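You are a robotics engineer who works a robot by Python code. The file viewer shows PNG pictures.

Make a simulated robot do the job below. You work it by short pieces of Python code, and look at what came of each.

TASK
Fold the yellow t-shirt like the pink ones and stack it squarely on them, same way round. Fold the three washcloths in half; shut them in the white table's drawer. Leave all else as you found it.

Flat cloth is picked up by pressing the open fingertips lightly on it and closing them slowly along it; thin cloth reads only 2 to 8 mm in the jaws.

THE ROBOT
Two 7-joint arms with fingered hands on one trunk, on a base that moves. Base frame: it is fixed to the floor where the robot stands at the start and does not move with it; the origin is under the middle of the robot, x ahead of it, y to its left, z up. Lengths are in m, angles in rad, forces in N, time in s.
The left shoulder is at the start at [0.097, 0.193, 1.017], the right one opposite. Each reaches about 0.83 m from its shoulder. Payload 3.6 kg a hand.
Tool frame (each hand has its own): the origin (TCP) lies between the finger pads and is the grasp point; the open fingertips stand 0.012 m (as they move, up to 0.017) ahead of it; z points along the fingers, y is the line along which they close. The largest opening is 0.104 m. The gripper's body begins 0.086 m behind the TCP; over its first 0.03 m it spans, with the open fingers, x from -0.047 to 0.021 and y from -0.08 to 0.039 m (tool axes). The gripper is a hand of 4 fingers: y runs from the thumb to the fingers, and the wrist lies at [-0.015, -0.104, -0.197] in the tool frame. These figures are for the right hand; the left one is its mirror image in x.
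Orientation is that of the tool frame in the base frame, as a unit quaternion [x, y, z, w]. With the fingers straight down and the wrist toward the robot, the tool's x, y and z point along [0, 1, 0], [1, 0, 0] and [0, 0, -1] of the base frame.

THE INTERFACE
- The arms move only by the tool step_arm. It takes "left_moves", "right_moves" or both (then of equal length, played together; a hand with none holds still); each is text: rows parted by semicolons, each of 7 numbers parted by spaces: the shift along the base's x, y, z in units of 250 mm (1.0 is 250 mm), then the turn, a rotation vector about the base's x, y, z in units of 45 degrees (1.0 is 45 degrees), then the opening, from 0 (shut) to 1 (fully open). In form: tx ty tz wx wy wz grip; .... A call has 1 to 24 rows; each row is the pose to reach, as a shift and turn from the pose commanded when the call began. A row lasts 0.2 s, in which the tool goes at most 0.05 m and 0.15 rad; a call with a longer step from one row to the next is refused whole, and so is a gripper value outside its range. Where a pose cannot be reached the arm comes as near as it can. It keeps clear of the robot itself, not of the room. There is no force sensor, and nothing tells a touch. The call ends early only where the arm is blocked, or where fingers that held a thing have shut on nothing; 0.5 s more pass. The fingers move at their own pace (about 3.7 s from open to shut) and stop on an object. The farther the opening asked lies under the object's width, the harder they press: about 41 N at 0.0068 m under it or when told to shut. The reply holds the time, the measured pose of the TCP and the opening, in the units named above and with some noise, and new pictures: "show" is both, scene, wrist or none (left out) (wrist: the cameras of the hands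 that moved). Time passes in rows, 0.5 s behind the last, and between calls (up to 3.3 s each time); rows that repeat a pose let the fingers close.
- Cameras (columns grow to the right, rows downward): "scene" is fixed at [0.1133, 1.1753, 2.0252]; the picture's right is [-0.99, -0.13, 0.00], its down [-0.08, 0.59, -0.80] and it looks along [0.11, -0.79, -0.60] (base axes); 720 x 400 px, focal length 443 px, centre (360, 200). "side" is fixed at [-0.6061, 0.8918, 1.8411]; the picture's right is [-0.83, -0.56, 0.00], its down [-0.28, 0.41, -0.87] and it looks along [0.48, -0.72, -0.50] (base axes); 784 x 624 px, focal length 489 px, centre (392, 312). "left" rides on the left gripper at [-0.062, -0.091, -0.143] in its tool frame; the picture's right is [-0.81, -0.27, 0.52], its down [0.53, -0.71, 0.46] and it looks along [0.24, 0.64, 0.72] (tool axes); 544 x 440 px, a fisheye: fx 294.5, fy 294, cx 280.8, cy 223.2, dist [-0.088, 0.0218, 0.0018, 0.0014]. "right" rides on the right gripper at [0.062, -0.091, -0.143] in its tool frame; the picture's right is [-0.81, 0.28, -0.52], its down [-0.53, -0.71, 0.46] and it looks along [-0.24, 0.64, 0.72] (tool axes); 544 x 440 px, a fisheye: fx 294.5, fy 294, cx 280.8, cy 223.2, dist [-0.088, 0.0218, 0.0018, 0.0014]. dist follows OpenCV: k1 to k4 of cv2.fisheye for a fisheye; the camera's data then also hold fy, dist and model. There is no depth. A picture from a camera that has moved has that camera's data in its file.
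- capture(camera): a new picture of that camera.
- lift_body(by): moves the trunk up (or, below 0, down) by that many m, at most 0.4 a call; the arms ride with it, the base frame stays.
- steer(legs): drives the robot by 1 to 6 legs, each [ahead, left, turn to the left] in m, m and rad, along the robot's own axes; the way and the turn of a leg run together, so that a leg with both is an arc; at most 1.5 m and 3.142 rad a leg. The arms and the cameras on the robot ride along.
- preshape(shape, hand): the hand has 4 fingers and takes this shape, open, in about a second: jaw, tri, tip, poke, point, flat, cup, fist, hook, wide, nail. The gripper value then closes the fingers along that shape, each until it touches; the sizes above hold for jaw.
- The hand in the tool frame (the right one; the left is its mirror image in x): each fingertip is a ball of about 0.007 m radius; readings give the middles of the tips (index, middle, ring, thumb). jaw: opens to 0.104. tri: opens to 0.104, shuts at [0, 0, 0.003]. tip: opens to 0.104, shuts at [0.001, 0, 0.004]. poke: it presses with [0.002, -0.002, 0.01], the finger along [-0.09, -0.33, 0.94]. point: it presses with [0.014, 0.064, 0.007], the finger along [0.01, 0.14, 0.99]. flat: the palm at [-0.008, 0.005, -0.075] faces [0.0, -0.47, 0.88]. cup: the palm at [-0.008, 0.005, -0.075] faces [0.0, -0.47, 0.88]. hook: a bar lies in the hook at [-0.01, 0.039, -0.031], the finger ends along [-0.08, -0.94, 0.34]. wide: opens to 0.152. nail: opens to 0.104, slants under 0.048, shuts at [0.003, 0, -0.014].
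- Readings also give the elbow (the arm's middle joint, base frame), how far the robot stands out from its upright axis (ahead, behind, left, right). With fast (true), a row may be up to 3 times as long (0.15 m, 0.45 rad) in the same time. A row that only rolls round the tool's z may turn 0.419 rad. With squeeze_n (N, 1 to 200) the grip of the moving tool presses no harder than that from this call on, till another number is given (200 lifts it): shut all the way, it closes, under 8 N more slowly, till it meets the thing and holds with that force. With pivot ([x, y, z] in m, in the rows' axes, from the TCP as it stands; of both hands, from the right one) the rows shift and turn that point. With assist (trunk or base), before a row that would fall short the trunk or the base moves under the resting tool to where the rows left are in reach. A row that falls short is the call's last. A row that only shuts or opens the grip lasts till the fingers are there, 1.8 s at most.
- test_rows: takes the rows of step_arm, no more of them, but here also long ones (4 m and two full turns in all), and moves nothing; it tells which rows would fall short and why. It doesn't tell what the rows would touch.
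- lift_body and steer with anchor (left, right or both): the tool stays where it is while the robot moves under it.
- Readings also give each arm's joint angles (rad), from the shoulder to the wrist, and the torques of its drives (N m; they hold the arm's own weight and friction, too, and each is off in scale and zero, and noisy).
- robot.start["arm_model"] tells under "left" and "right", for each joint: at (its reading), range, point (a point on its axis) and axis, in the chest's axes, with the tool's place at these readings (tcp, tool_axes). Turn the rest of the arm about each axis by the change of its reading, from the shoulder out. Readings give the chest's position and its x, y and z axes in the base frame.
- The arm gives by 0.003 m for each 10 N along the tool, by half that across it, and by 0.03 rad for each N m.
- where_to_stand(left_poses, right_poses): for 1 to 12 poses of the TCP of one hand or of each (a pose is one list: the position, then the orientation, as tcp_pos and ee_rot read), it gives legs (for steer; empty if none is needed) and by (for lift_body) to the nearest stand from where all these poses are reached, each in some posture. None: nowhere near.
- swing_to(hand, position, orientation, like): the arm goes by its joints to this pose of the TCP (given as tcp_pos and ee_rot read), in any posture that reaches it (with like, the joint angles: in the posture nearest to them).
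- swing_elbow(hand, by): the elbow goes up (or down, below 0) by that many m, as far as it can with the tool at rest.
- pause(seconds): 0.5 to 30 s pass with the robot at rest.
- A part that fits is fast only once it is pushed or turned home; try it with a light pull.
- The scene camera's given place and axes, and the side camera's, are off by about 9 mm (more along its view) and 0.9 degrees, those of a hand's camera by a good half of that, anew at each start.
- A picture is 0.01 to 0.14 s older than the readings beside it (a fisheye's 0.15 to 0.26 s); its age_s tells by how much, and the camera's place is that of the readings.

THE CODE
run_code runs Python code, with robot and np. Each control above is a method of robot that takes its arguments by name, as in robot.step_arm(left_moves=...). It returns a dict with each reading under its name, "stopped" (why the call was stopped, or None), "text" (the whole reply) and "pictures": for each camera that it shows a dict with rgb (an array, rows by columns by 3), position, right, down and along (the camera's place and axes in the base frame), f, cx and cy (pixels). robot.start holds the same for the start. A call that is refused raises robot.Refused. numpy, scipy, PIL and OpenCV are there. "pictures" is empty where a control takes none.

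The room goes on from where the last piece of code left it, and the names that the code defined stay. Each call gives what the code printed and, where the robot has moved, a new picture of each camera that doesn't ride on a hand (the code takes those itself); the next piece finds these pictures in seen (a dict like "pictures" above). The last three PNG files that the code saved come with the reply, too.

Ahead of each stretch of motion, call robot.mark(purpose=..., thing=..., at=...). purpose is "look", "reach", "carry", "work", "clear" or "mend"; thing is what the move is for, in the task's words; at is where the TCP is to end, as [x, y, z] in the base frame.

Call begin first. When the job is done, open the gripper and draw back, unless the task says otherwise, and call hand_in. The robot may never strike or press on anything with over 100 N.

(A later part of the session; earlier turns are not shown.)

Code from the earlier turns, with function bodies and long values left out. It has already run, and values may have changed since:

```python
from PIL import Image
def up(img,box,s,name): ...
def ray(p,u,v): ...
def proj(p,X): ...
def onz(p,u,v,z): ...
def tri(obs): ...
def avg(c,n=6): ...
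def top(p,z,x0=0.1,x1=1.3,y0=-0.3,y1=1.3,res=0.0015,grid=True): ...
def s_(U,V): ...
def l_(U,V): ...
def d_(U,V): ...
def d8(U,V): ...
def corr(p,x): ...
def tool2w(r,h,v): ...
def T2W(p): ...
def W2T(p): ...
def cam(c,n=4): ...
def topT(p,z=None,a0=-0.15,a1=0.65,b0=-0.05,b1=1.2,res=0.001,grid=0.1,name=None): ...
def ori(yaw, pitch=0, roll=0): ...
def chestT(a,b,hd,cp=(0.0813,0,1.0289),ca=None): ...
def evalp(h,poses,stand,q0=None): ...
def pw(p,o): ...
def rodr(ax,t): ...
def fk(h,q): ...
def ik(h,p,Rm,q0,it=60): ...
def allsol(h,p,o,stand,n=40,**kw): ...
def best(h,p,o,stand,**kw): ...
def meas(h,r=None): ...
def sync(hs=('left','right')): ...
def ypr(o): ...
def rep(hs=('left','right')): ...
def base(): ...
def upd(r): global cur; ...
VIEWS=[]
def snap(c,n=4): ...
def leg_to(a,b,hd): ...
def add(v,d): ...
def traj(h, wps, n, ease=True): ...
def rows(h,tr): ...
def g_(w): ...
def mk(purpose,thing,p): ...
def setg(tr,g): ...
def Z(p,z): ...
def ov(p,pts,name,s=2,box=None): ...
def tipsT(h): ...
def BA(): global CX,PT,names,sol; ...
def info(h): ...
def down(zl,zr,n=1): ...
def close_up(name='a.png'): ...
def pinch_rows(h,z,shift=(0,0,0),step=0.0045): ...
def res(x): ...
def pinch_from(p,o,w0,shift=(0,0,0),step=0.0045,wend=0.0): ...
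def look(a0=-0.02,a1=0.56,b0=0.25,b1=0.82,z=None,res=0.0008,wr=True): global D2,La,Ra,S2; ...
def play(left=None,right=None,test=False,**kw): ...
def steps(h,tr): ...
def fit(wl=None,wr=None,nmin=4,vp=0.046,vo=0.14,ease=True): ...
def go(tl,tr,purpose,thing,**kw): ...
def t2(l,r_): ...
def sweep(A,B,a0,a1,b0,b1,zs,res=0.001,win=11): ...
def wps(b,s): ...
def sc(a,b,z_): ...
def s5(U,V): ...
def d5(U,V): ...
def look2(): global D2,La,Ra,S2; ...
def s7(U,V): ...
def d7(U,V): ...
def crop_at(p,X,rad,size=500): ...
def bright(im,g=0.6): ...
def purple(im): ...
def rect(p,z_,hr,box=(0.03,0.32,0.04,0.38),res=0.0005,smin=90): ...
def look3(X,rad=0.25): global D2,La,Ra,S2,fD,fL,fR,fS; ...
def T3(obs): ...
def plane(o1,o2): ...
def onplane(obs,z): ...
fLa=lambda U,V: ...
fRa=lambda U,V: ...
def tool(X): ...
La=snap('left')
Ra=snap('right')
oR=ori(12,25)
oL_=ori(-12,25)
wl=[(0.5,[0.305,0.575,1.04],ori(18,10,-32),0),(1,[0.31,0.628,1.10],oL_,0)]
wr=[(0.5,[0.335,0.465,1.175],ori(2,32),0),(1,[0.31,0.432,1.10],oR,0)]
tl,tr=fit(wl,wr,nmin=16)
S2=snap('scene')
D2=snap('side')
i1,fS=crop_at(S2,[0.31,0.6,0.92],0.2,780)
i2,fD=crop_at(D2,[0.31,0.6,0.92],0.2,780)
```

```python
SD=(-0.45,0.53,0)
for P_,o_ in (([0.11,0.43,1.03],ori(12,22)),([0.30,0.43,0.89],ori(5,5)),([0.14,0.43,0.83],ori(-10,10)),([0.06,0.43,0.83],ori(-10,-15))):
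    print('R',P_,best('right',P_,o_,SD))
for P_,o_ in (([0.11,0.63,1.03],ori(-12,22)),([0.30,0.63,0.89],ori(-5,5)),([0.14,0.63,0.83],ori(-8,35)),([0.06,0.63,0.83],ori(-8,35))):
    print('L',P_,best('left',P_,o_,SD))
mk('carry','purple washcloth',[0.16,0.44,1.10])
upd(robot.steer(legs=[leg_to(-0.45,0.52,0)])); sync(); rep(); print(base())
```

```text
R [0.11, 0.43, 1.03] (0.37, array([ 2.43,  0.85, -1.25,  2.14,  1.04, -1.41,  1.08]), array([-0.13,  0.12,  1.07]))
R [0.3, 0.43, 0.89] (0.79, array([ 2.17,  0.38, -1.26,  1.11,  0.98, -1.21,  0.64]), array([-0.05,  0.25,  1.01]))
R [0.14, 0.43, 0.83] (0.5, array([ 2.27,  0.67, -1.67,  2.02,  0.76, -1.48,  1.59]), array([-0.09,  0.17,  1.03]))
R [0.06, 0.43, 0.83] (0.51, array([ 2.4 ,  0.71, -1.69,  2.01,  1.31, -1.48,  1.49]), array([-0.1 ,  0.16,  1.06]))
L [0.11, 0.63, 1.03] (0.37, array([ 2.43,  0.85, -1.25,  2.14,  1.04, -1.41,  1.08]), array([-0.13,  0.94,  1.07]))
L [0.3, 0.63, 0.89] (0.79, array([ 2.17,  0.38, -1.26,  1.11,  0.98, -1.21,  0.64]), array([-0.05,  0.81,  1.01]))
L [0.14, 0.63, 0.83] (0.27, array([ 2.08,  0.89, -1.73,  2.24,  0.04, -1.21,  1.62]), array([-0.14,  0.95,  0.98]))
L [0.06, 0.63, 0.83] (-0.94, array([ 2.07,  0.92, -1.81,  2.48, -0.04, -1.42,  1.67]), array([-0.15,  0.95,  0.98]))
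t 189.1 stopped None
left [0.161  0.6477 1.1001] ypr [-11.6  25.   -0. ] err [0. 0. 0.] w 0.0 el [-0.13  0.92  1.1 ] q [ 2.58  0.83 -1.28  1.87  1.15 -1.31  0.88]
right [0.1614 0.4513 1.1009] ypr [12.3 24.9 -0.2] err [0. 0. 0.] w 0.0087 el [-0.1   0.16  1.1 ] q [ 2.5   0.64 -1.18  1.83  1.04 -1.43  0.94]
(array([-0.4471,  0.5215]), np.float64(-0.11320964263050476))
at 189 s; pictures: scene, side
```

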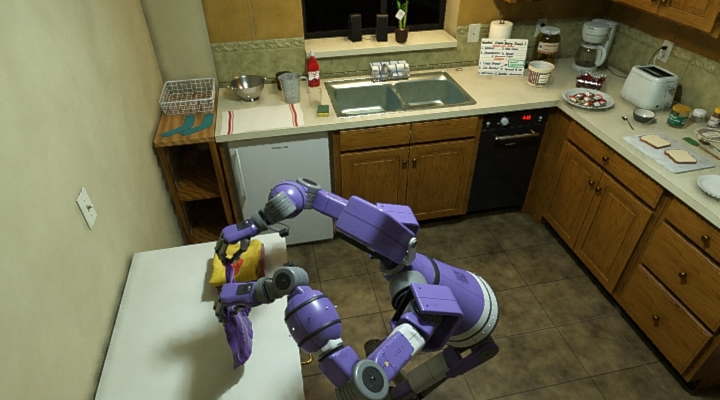

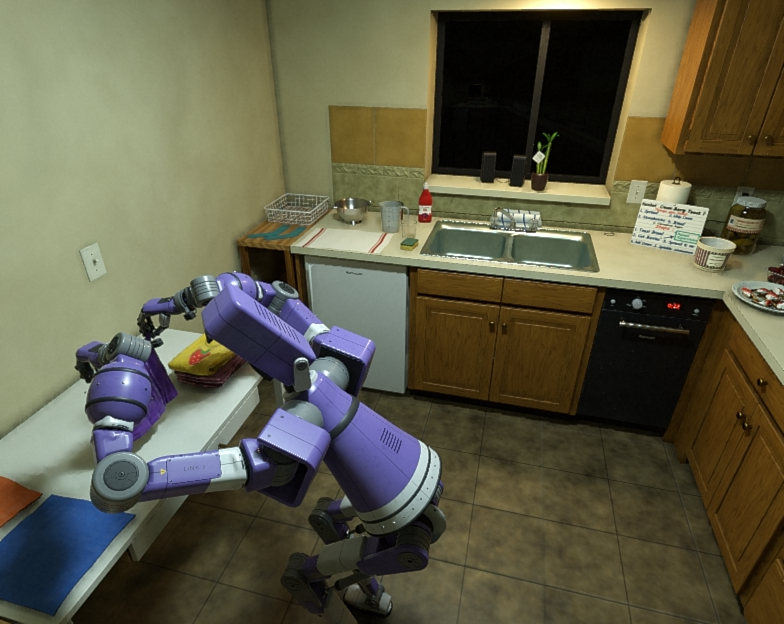

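```python
def both(pts,bR,bL,g=0):
    # pts: (s,a,z,yaw,pitch)
    wr=[(s,[a,bR,z],ori(y,pt),g) for s,a,z,y,pt in pts]; wl=[(s,[a,bL,z],ori(-y,pt),g) for s,a,z,y,pt in pts]
    return wl,wr
wl,wr=both([(0.22,0.085,1.06,12,20),(0.36,0.095,1.025,12,17),(0.55,0.155,0.99,10,12),(0.8,0.235,0.925,7,6),(1,0.29,0.885,5,2)],0.442,0.642)
tl,tr=fit(wl,wr,nmin=20)
r=go(tl,tr,'work','purple washcloth',squeeze_n=10)
look(0.0,0.40,0.33,0.75,0.805,0.0006)
```

```text
t 198.4 stopped None
left [0.2899 0.6417 0.8843] ypr [-4.9  2.  -0. ] err [-0.1 -0.3 -0.7] w 0.0 el [-0.06  0.82  1.03] q [ 2.28  0.46 -1.45  1.15  1.16 -1.17  0.66]
right [0.2911 0.4417 0.884 ] ypr [4.9 2.  0.1] err [ 1.1 -0.3 -1. ] w 0.0049 el [-0.05  0.25  1.02] q [ 2.22  0.34 -1.34  1.09  1.05 -1.24  0.68]
at 198 s; pictures: scene, side, a.png, b.png, c.png
```

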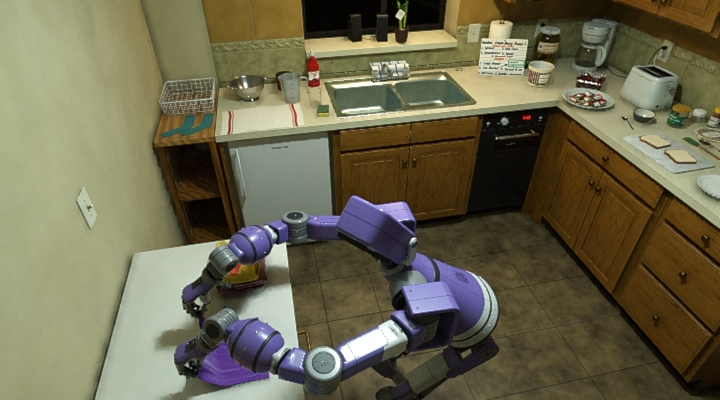

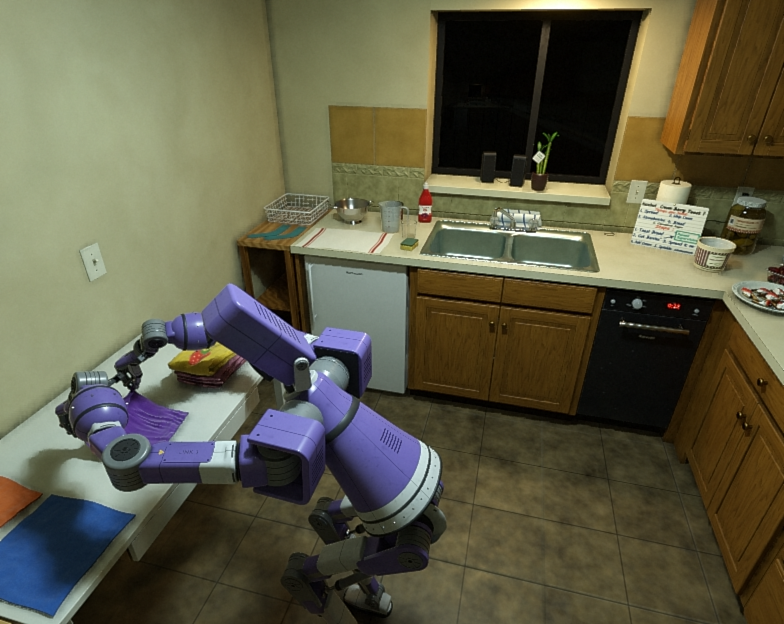

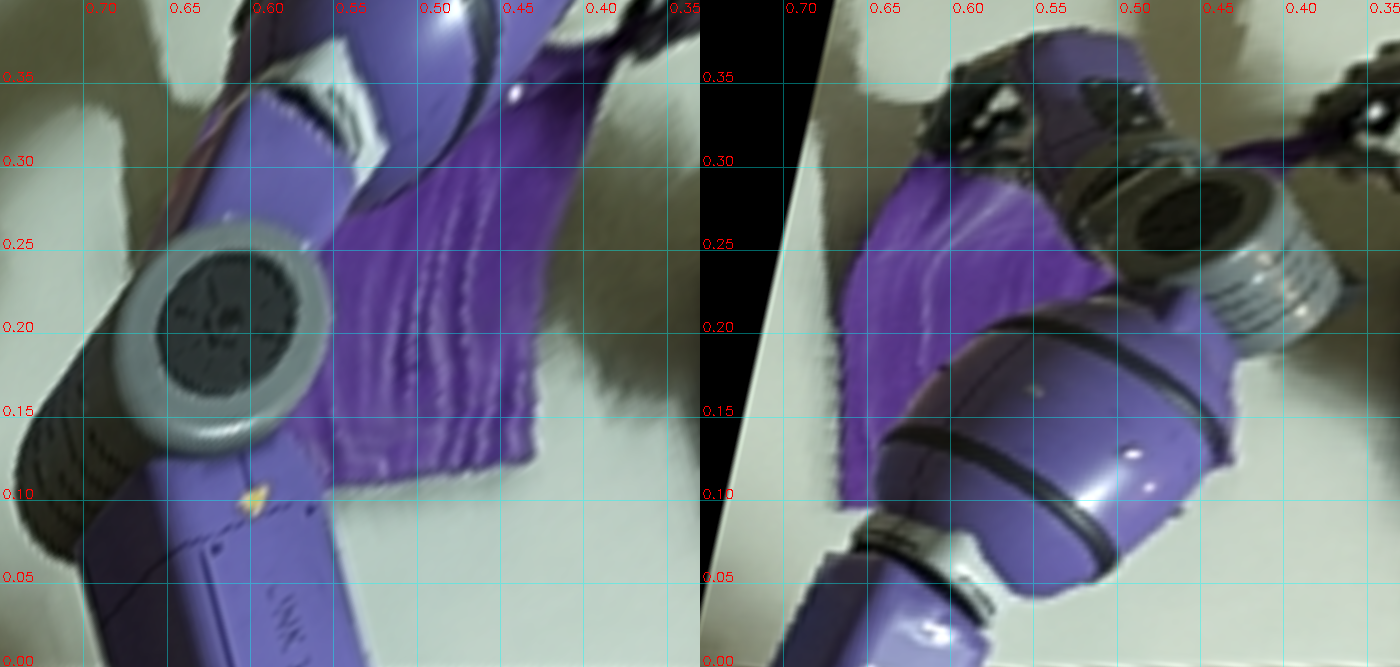

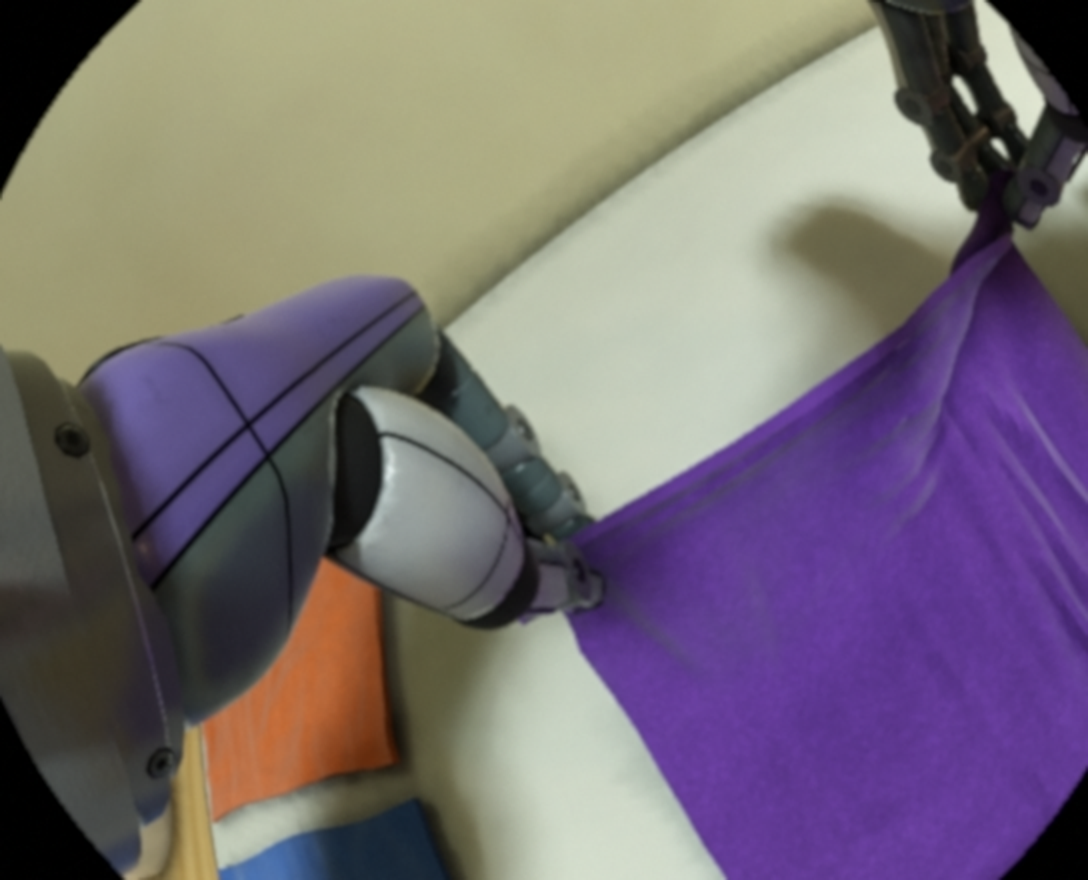

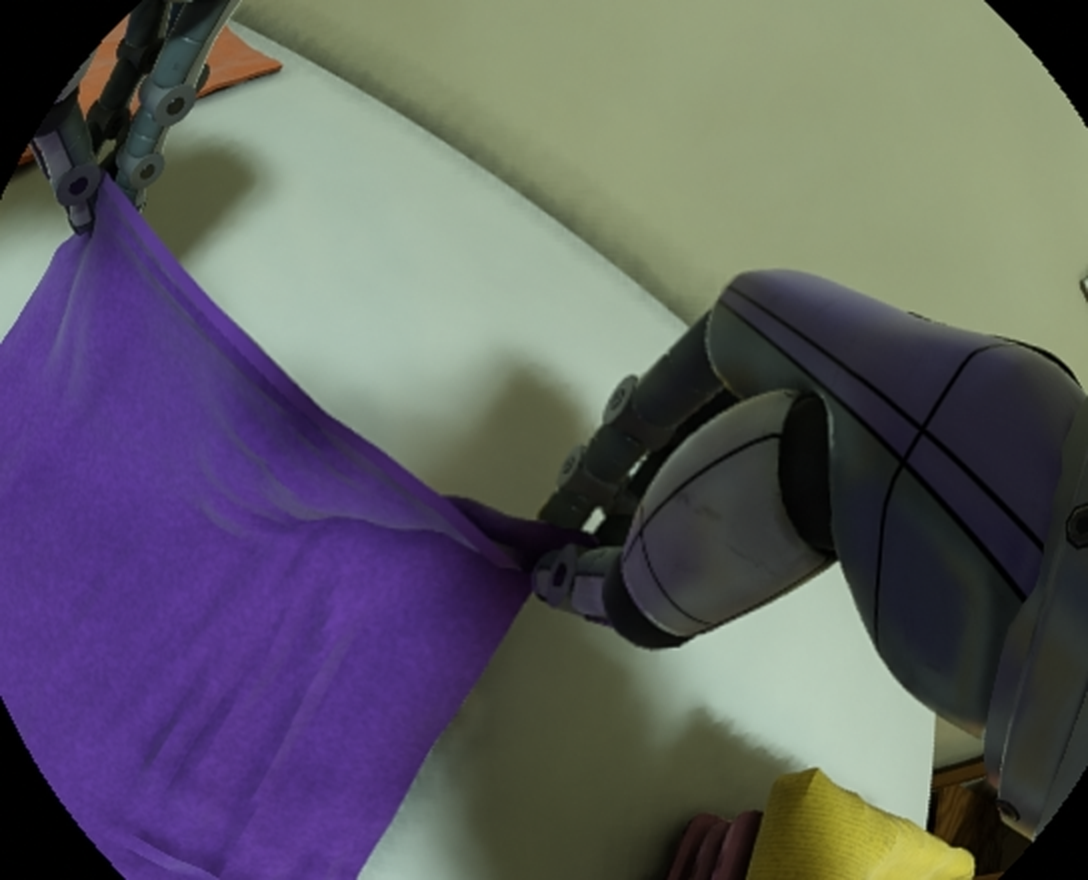

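```python
wr=[(0.3,[0.24,0.449,0.894],ori(0,6),0),(0.65,[0.18,0.455,0.874],ori(-8,9),0),(1,[0.147,0.458,0.828],ori(-14,10),0)]
wl=[(0.3,[0.225,0.643,0.897],ori(-5,12),0),(0.65,[0.15,0.645,0.875],ori(-3,24),0),(1,[0.114,0.647,0.830],ori(-2,30),0)]
SD=(-0.447,0.5215,0)
print(best('right',wr[-1][1],wr[-1][2],SD),best('left',wl[-1][1],wl[-1][2],SD))
tl,tr=fit(wl,wr,nmin=13)
print(np.round([np.linalg.norm(a[0]-b[0]) for a,b in zip(tl,tr)],3))
r=go(tl,tr,'work','purple washcloth',squeeze_n=10)
look(0.0,0.40,0.33,0.75,0.808,0.0006)
```

```text
(0.52, array([ 2.45,  0.49, -1.88,  1.93,  0.87, -1.45,  1.81]), array([-0.07,  0.21,  1.07])) (0.17, array([ 2.  ,  0.94, -1.6 ,  2.35,  0.16, -1.38,  1.55]), array([-0.15,  0.95,  0.97]))
[0.199 0.198 0.196 0.195 0.194 0.193 0.193 0.192 0.192 0.192 0.192 0.192
 0.192]
t 201.8 stopped None
left [0.1143 0.647  0.8293] ypr [-2.1 30.1  0.2] err [ 0.3  0.  -0.7] w 0.0 el [-0.15  0.95  0.97] q [ 2.03  0.94 -1.62  2.35  0.17 -1.37  1.56]
right [0.1478 0.4577 0.8274] ypr [-14.   10.   -0.1] err [ 0.8 -0.3 -0.6] w 0.0049 el [-0.06  0.2   0.99] q [ 2.12  0.52 -1.48  1.92  0.68 -1.67  1.57]
at 202 s; pictures: scene, side, a.png, b.png, c.png
```

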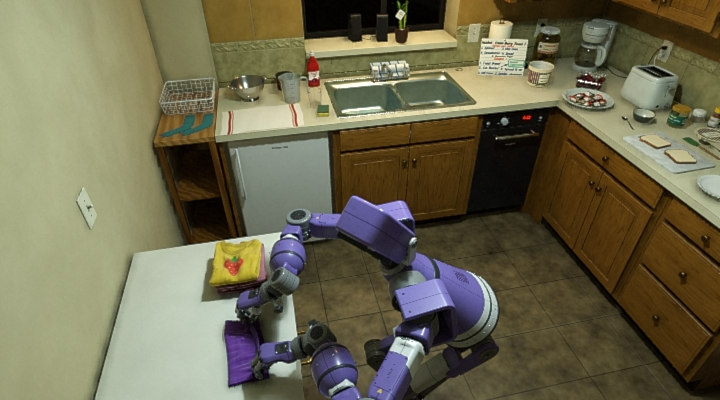

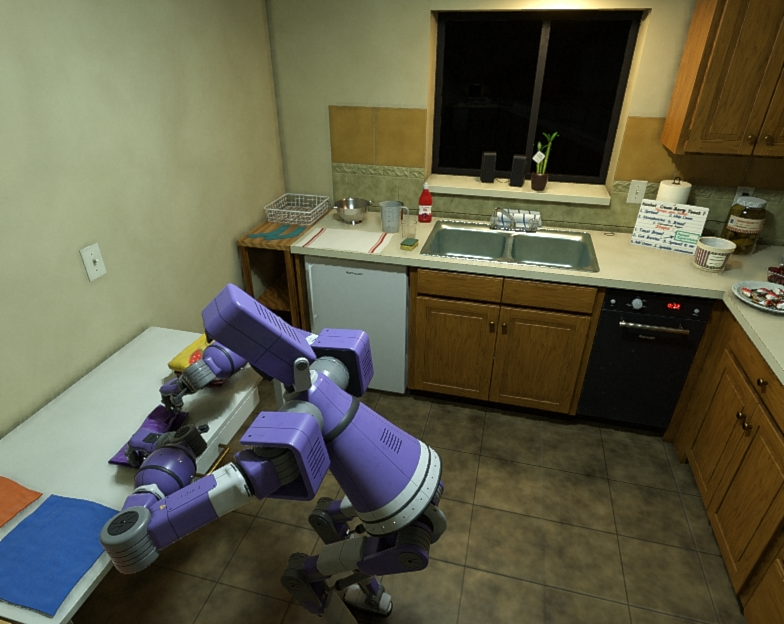

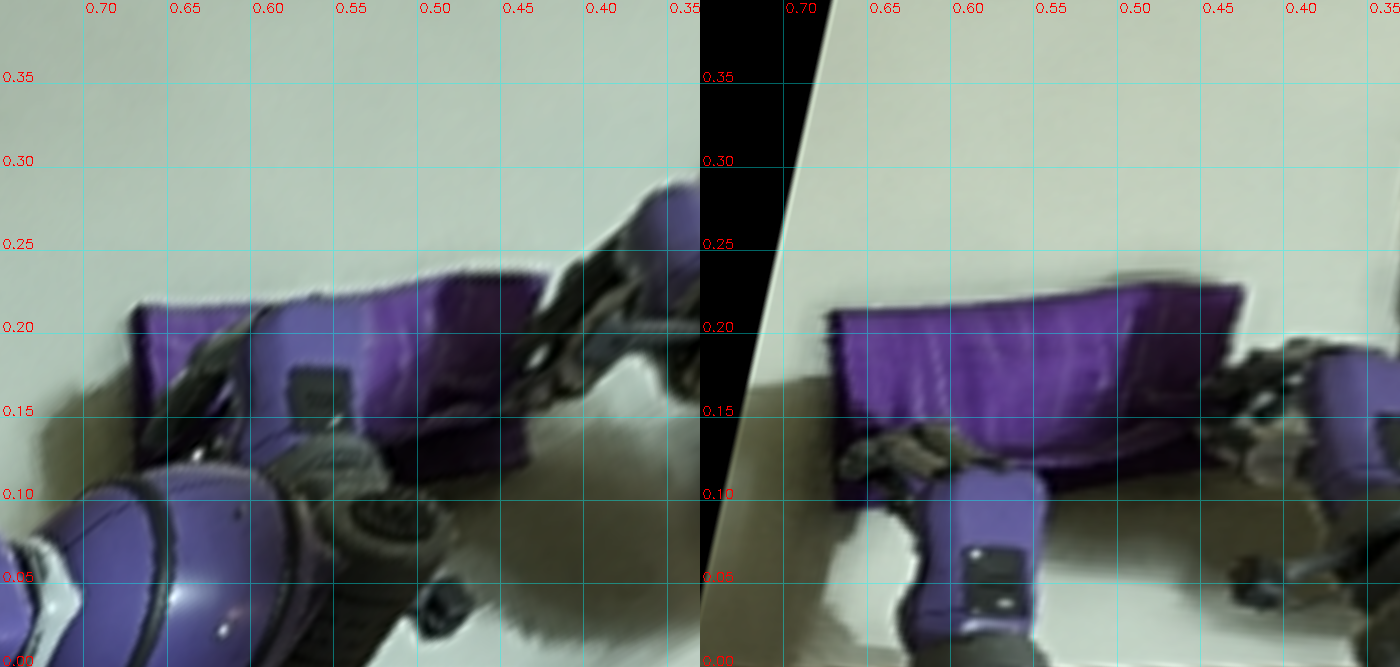

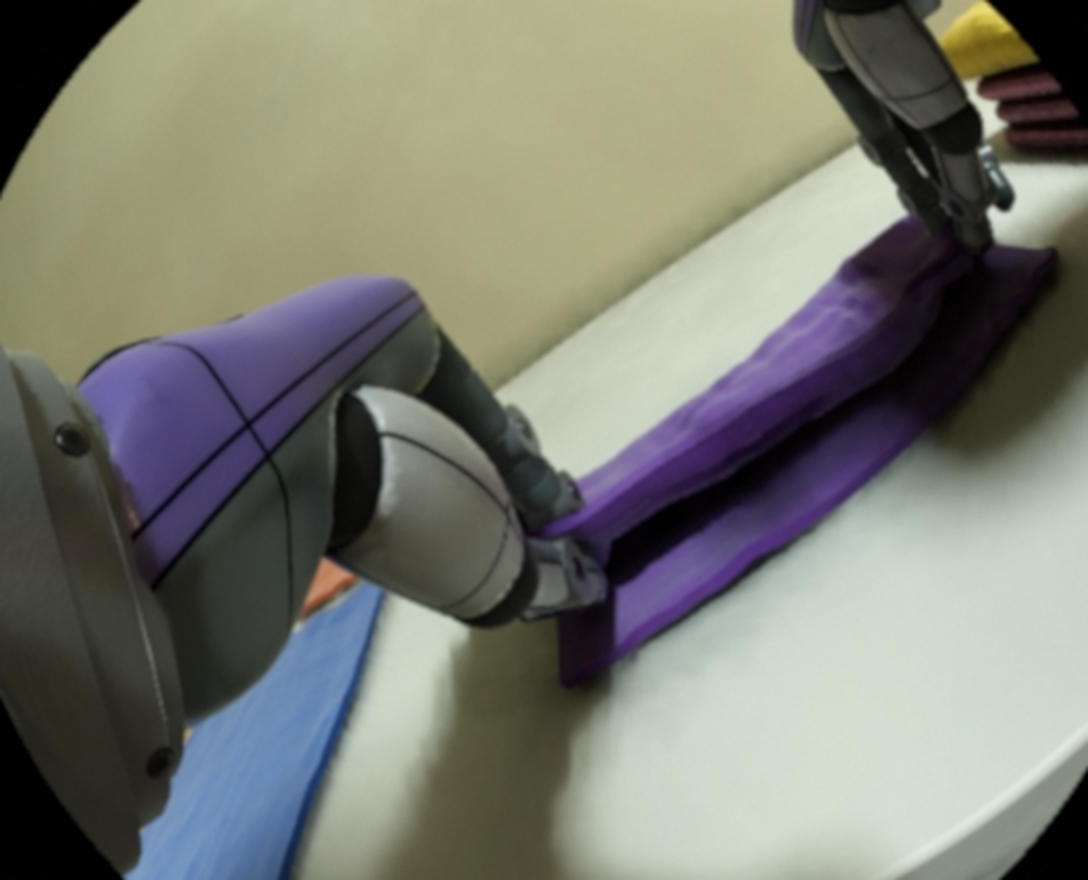

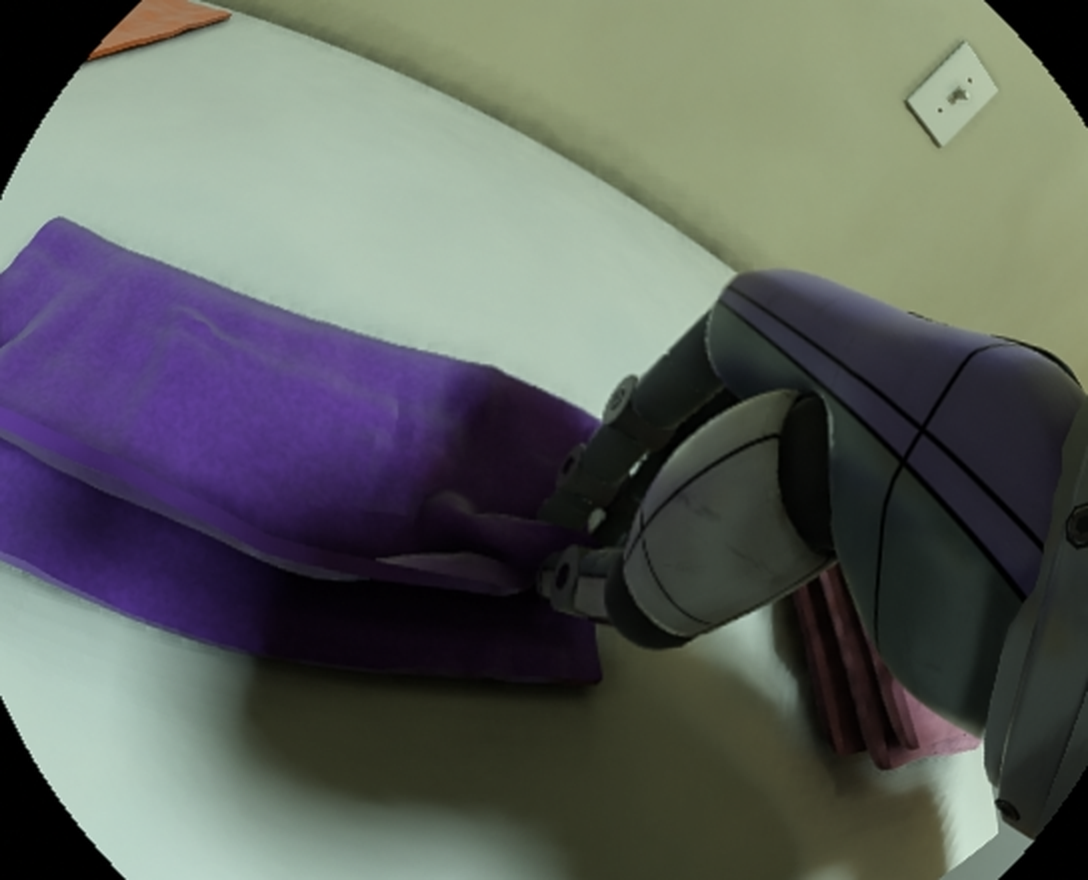

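```python
w=g_(0.03)
wl=[(0.2,[0.114,0.647,0.833],ori(-2,29),w),(0.3,[0.112,0.647,0.833],ori(-2,27),w),(0.65,[0.072,0.648,0.828],ori(-4,12),w),(1,[0.085,0.655,0.90],ori(-8,5),g_(0.045))]
wr=[(0.2,[0.147,0.458,0.829],ori(-14,10),w),(0.3,[0.146,0.457,0.829],ori(-14,9),w),(0.65,[0.108,0.438,0.828],ori(-8,4),w),(1,[0.10,0.44,0.90],ori(4,3),g_(0.045))]
tl,tr=fit(wl,wr,nmin=15,ease=False)
r=go(tl,tr,'clear','purple washcloth')
look(0.0,0.40,0.33,0.75,0.810,0.0006)
```

```text
t 205.4 stopped None
left [0.0857 0.6546 0.9004] ypr [-7.9  5.  -0. ] err [ 0.7 -0.4  0.4] w 0.0437 el [-0.15  0.95  1.04] q [ 2.32  0.95 -1.42  2.19  1.09 -1.4   1.14]
right [0.1011 0.4399 0.8997] ypr [3.8 3.  0.1] err [ 1.1 -0.1 -0.3] w 0.044 el [-0.09  0.15  1.03] q [ 2.24  0.7  -1.34  2.07  1.04 -1.57  1.24]
at 205 s; pictures: scene, side, a.png, b.png, c.png
```

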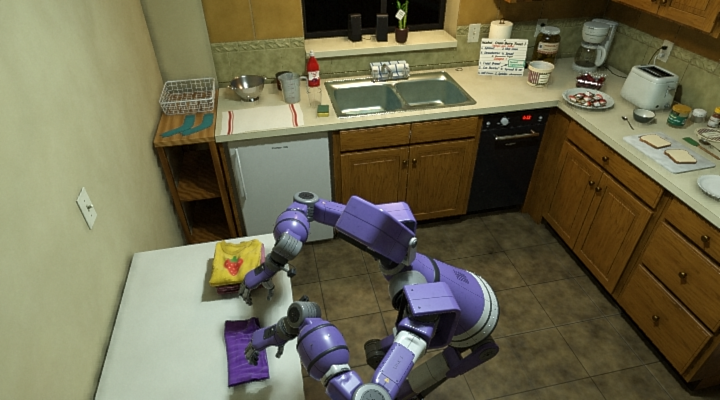

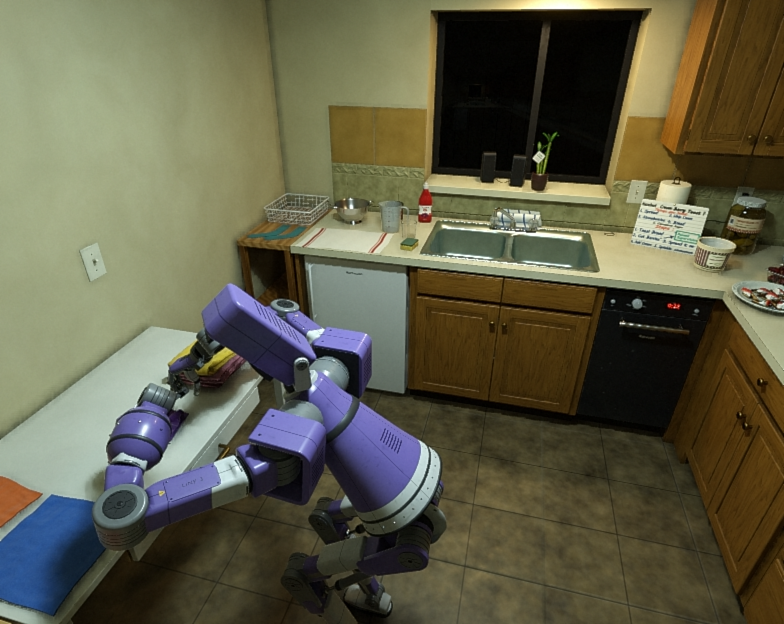

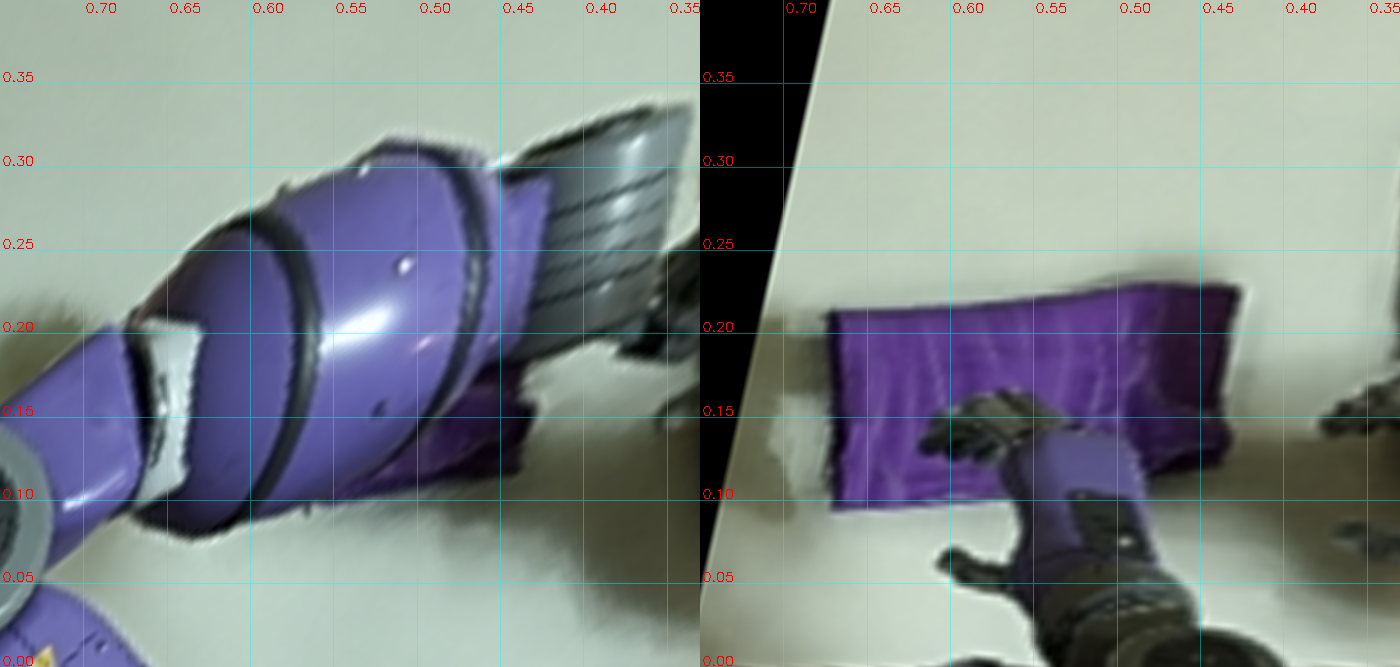

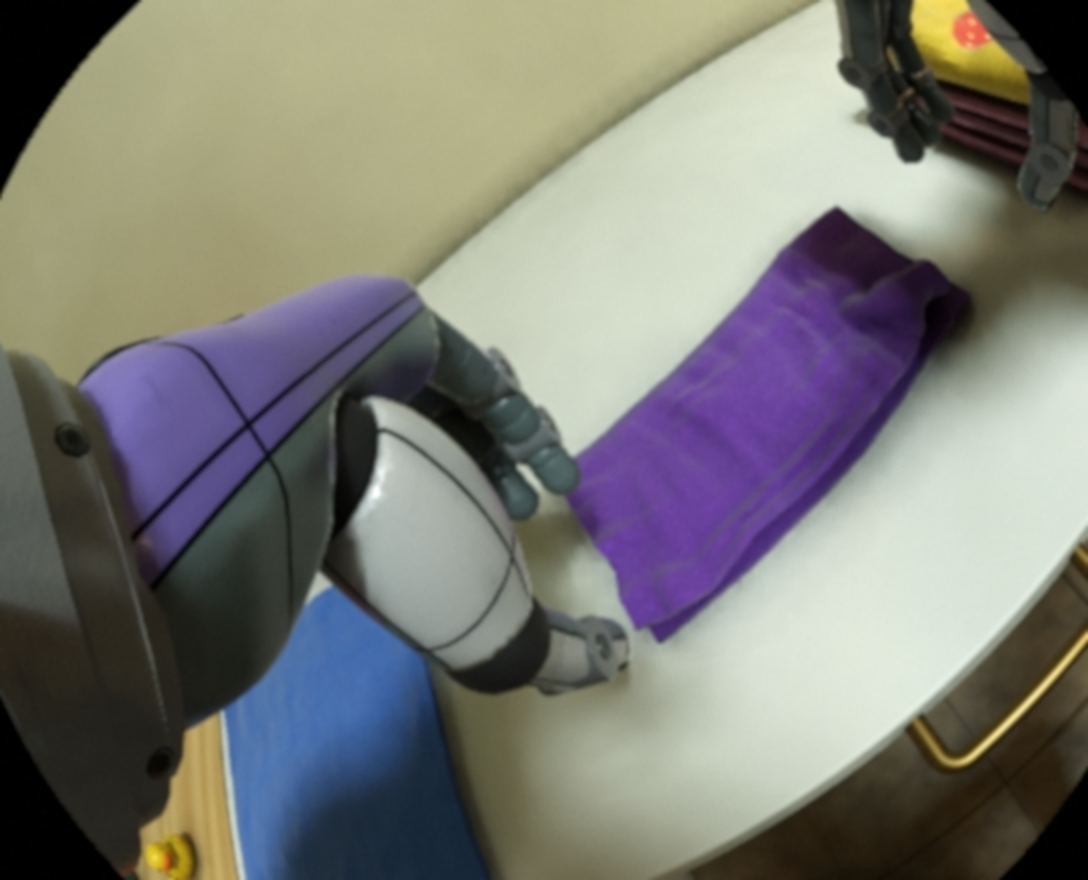

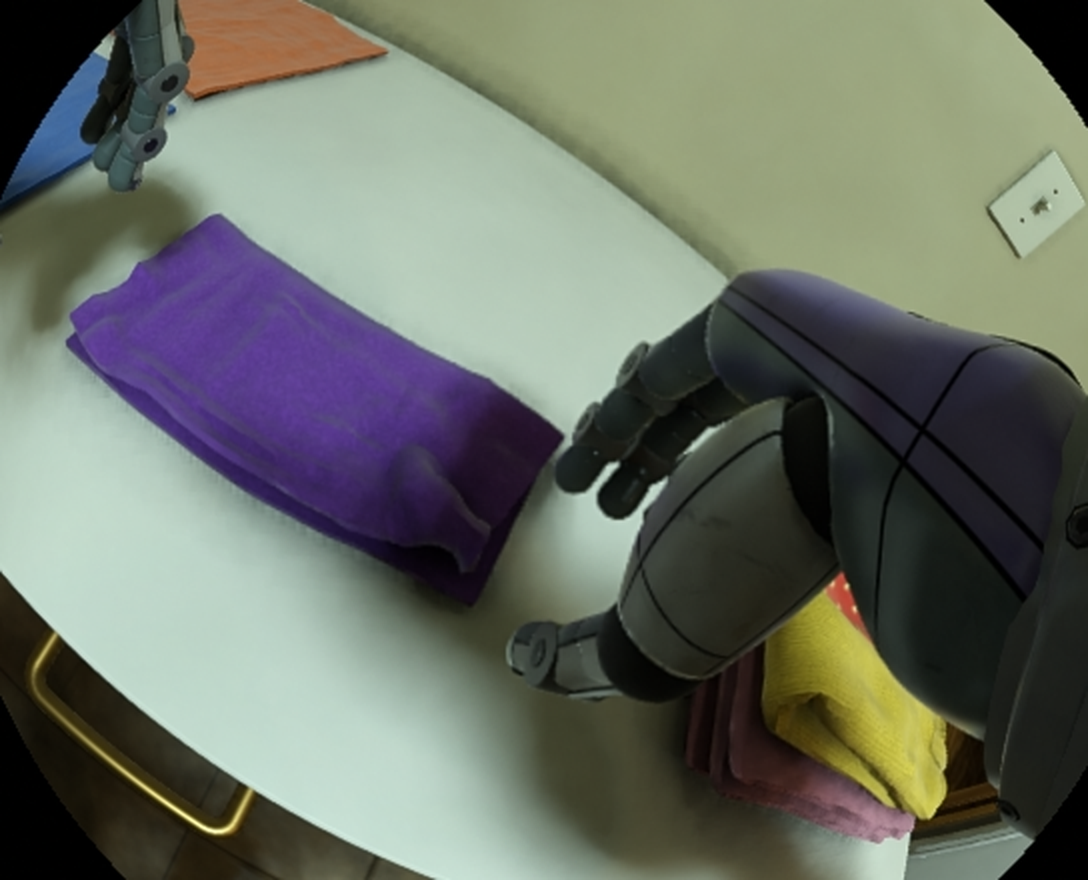

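```python
D2=snap('side')
i1=topT(D2,0.805,-0.05,0.62,0.70,1.15,0.0008,0.05); i2=topT(La,0.805,-0.05,0.62,0.70,1.15,0.0008,0.05); i3=topT(Ra,0.805,-0.05,0.62,0.70,1.15,0.0008,0.05)
Image.fromarray(np.hstack([i1,i2,i3])).save('a.png')
# stored views that see the wooden table's near part
c=[]
for i,(cam,p) in enumerate(VIEWS):
    if cam in('left','right'):
        X=T2W([-0.15,1.25,0.82]); v=X-p['position']; cs=v@p['along']/np.linalg.norm(v)
        uv=proj(p,X)
        if cs>0.5 and 0<uv[0]<544 and 0<uv[1]<440: c.append((round(cs,2),i,cam))
print(sorted(c)[::-1][:8])
if c:
    ims=[VIEWS[i][1]['rgb'] for _,i,_ in sorted(c)[::-1][:2]]
    Image.fromarray(bright(np.hstack(ims),0.75)).resize((ims[0].shape[1]*len(ims)*3//2,660)).save('b.png')
```

```text
[(np.float64(0.87), 40, 'right'), (np.float64(0.86), 84, 'right'), (np.float64(0.76), 0, 'right'), (np.float64(0.75), 5, 'right'), (np.float64(0.74), 31, 'right'), (np.float64(0.7), 7, 'right')]
at 205 s; pictures: a.png, b.png
```

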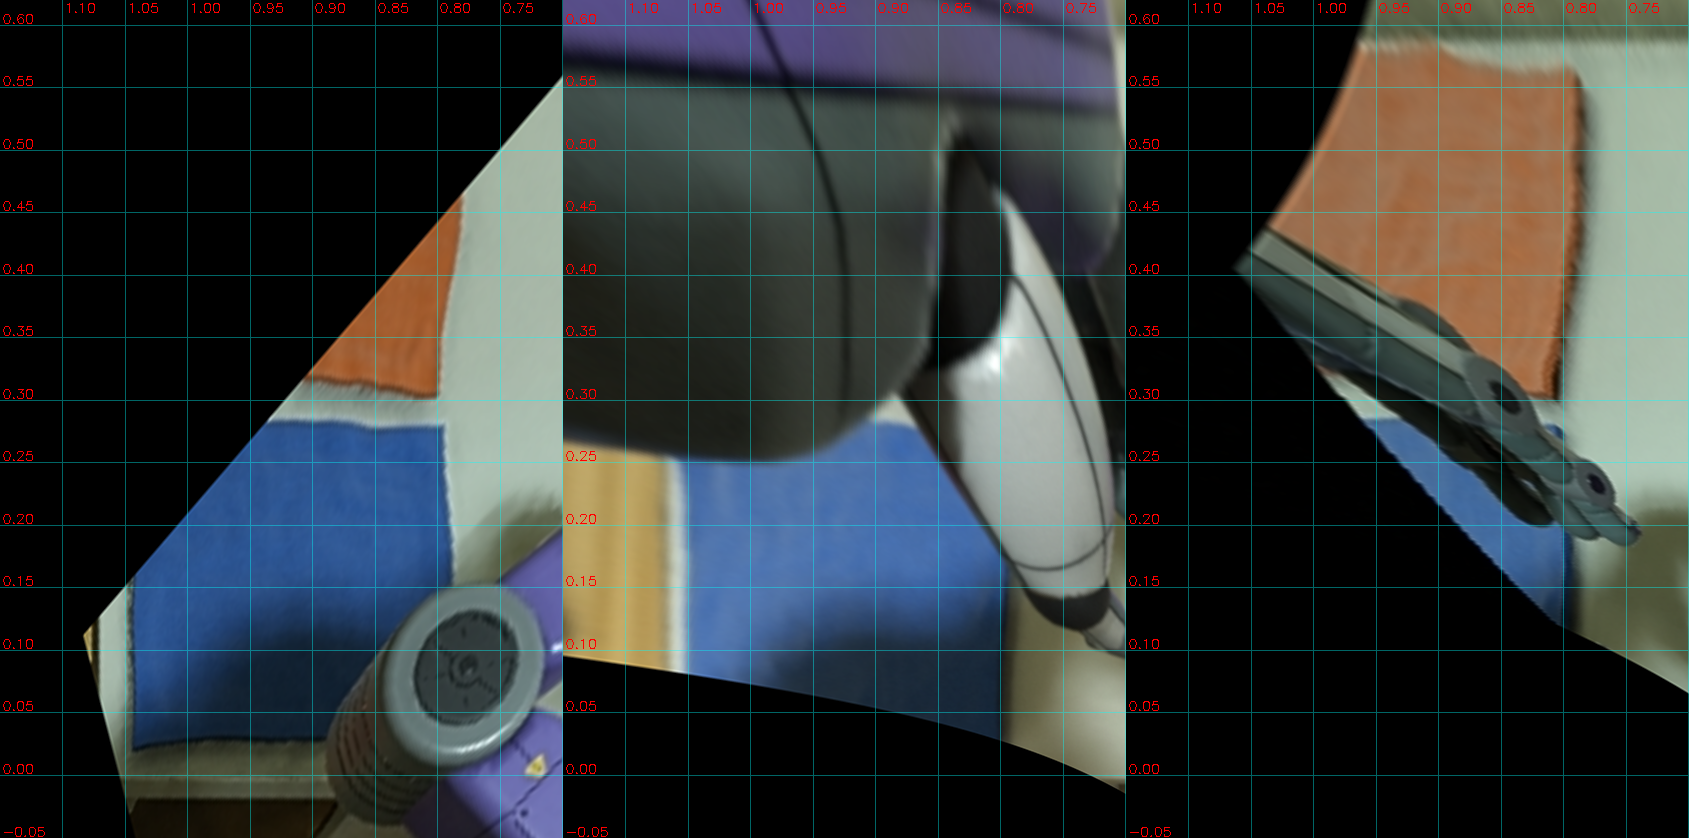

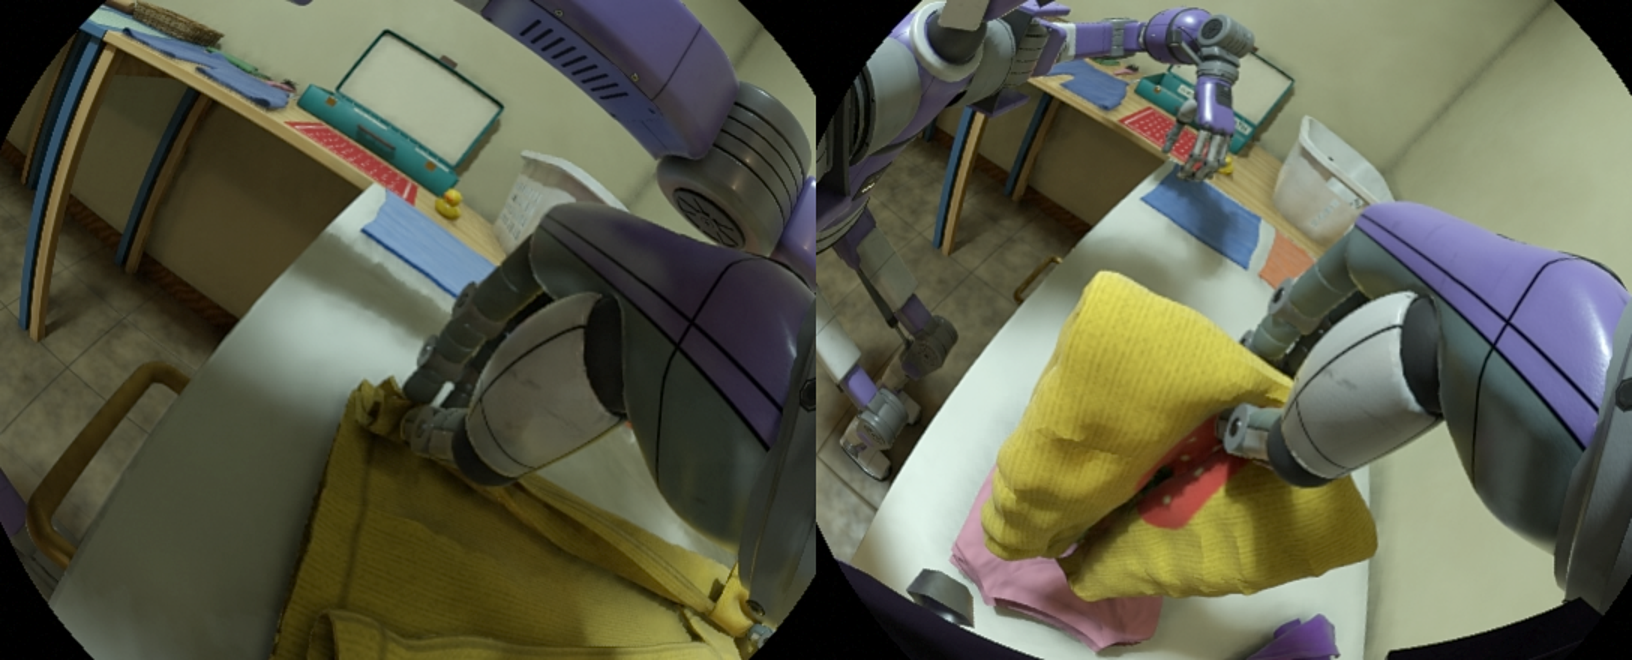

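```python
p40=VIEWS[40][1];p84=VIEWS[84][1]
f40=lambda U,V:(p40,U/1.5,V/1.5); f84=lambda U,V:(p84,(U-816)/1.5,V/1.5)
print('case fl bottom',onplane(f40(298,108),0.79),'fr',onplane(f40(445,200),0.79),'duck',onplane(f40(446,217),0.79))
print('case top fl',T3([f40(309,87),f84(1141,78)]),'lid tr',T3([f40(504,106),f84(1295,80)]),'basket rim',T3([f40(523,152),f84(1305,117)]),'duck',T3([f40(452,197),f84(1226,158)]))
for SD in ((-0.44,0.80,0),(-0.44,0.78,10),(-0.42,0.80,5),(-0.46,0.78,15)):
    print(SD)
    for h,b_,sg in (('right',0.835,1),('left',1.015,-1)):
        for a_,z_,pt in ((0.25,0.811,0),(0.075,0.83,28),(0.0,0.83,-12)):
            print('  ',h,a_,best(h,[a_,b_,z_],ori(5*sg,pt),SD))
```

```text
case fl bottom [-0.315  1.548  0.79 ] fr [0.159 1.625 0.79 ] duck [0.15  1.344 0.79 ]
case top fl (array([-0.291,  1.429,  0.86 ]), [0.0035, 0.0035]) lid tr (array([0.121, 1.645, 1.112]), [0.0031, 0.0031]) basket rim (array([0.228, 1.555, 1.029]), [0.0031, 0.0031]) duck (array([0.108, 1.193, 0.85 ]), [0.0072, 0.0072])
(-0.44, 0.8, 0)
   right 0.25 (0.57, array([ 2.27,  0.17, -1.68,  1.19,  1.1 , -1.13,  1.07]), array([-0.03,  0.58,  1.03]))
   right 0.075 (0.26, array([ 2.23,  0.34, -1.82,  2.25,  0.34, -1.72,  1.86]), array([-0.04,  0.53,  1.01]))
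   right 0.0 (0.42, array([ 2.39,  0.35, -1.65,  2.09,  1.27, -1.51,  1.67]), array([-0.04,  0.53,  1.07]))
   left 0.25 (0.88, array([ 2.09,  0.77, -1.4 ,  1.43,  1.1 , -1.1 ,  0.63]), array([-0.1 ,  1.19,  0.99]))
   left 0.075 (-0.0, array([ 1.44,  1.33, -1.01,  2.48,  0.25, -1.07,  1.3 ]), array([-0.26,  1.29,  0.96]))
   left 0.0 (0.17, array([ 1.95,  1.22, -1.16,  2.34,  1.24, -1.51,  1.  ]), array([-0.21,  1.28,  0.99]))
(-0.44, 0.78, 10)
   right 0.25 (0.73, array([ 2.17,  0.41, -1.52,  1.37,  0.95, -1.28,  1.13]), array([-0.  ,  0.56,  1.  ]))
   right 0.075 (0.18, array([ 2.25,  0.48, -1.84,  2.34,  0.36, -1.82,  1.93]), array([-0.  ,  0.54,  1.02]))
   right 0.0 (0.32, array([ 2.59,  0.48, -1.85,  2.19,  1.35, -1.39,  1.82]), array([-0.02,  0.54,  1.11]))
   left 0.25 (0.88, array([ 2.04,  0.48, -1.27,  1.21,  1.07, -1.13,  0.47]), array([-0.12,  1.15,  0.97]))
   left 0.075 (0.15, array([ 2.18,  1.14, -1.78,  2.36,  0.24, -0.97,  1.46]), array([-0.27,  1.28,  1.01]))
   left 0.0 (0.31, array([ 2.  ,  0.98, -1.22,  2.21,  1.23, -1.52,  0.91]), array([-0.23,  1.26,  0.98]))
(-0.42, 0.8, 5)
   right 0.25 (0.72, array([ 2.17,  0.36, -1.53,  1.42,  0.94, -1.29,  1.14]), array([0.  , 0.56, 1.  ]))
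   right 0.075 (0.14, array([ 2.24,  0.42, -1.84,  2.37,  0.35, -1.84,  1.92]), array([-0.  ,  0.54,  1.01]))
   right 0.0 (0.28, array([ 2.59,  0.43, -1.83,  2.23,  1.35, -1.39,  1.83]), array([-0.02,  0.54,  1.12]))
   left 0.25 (0.87, array([ 2.1 ,  0.68, -1.42,  1.45,  1.09, -1.11,  0.66]), array([-0.1 ,  1.2 ,  0.99]))
   left 0.075 (-0.4, array([ 1.72,  1.25, -1.31,  2.48,  0.24, -1.09,  1.33]), array([-0.25,  1.3 ,  0.96]))
   left 0.0 (0.16, array([ 2.17,  1.13, -1.41,  2.36,  1.26, -1.45,  1.06]), array([-0.21,  1.28,  1.01]))
(-0.46, 0.78, 15)
   right 0.25 (0.74, array([ 2.16,  0.52, -1.51,  1.37,  0.95, -1.27,  1.1 ]), array([-0.01,  0.57,  1.  ]))
   right 0.075 (0.16, array([ 2.26,  0.61, -1.86,  2.35,  0.35, -1.79,  1.92]), array([-0.01,  0.54,  1.02]))
   right 0.0 (0.31, array([ 2.4 ,  0.64, -1.67,  2.2 ,  1.27, -1.57,  1.74]), array([-0.02,  0.53,  1.06]))
   left 0.25 (0.66, array([ 2.16,  0.25, -1.46,  0.91,  1.26, -0.99,  0.36]), array([-0.13,  1.12,  1.  ]))
   left 0.075 (0.29, array([ 2.15,  0.95, -1.72,  2.22,  0.29, -0.94,  1.42]), array([-0.28,  1.27,  1.  ]))
   left 0.0 (0.46, array([ 2.04,  0.81, -1.26,  2.06,  1.21, -1.5 ,  0.86]), array([-0.24,  1.25,  0.98]))
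at 205 s; pictures: none, as the robot has not moved
```

```python
mk('reach','blue washcloth',[0.10,0.78,0.90])
upd(robot.steer(legs=[leg_to(-0.455,0.775,8)])); sync(); rep(); print(base())
```

```text
t 208.5 stopped None
left [0.0542 0.981  0.8999] ypr [0.2 5.  0. ] err [0. 0. 0.] w 0.0437 el [-0.22  1.24  1.04] q [ 2.32  0.95 -1.43  2.19  1.09 -1.4   1.14]
right [0.0996 0.7703 0.8996] ypr [11.9  3.   0.1] err [0. 0. 0.] w 0.044 el [-0.05  0.45  1.03] q [ 2.24  0.7  -1.34  2.07  1.04 -1.57  1.24]
(array([-0.4555,  0.7679]), np.float64(8.022791048227182))
at 208 s; pictures: scene, side
```

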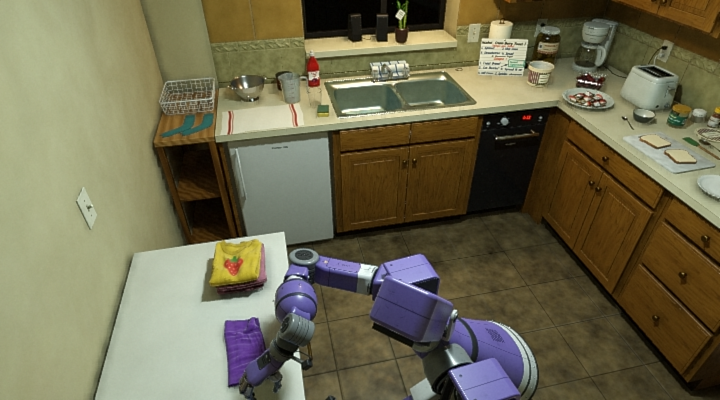

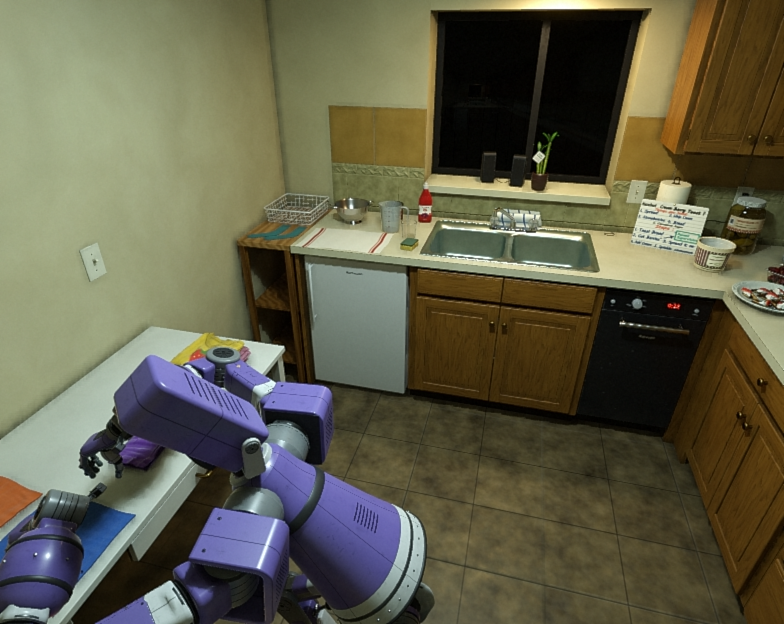

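```python
def look4(a0,a1,b0,b1,z=0.805,res=0.0007,side=True):
    global D2,La,Ra
    D2=snap('side');La=snap('left');Ra=snap('right')
    ims=[topT(p,z,a0,a1,b0,b1,res,0.05) for p in ((D2,La,Ra) if side else (La,Ra))]
    Image.fromarray(bright(np.hstack(ims),0.8)).save('a.png')
    up(bright(La['rgb'],0.8),(0,0,544,440),2,'b.png');up(bright(Ra['rgb'],0.8),(0,0,544,440),2,'c.png')
look4(-0.03,0.62,0.72,1.12,0.806,0.0007)
```

```text
at 208 s; pictures: a.png, b.png, c.png
```

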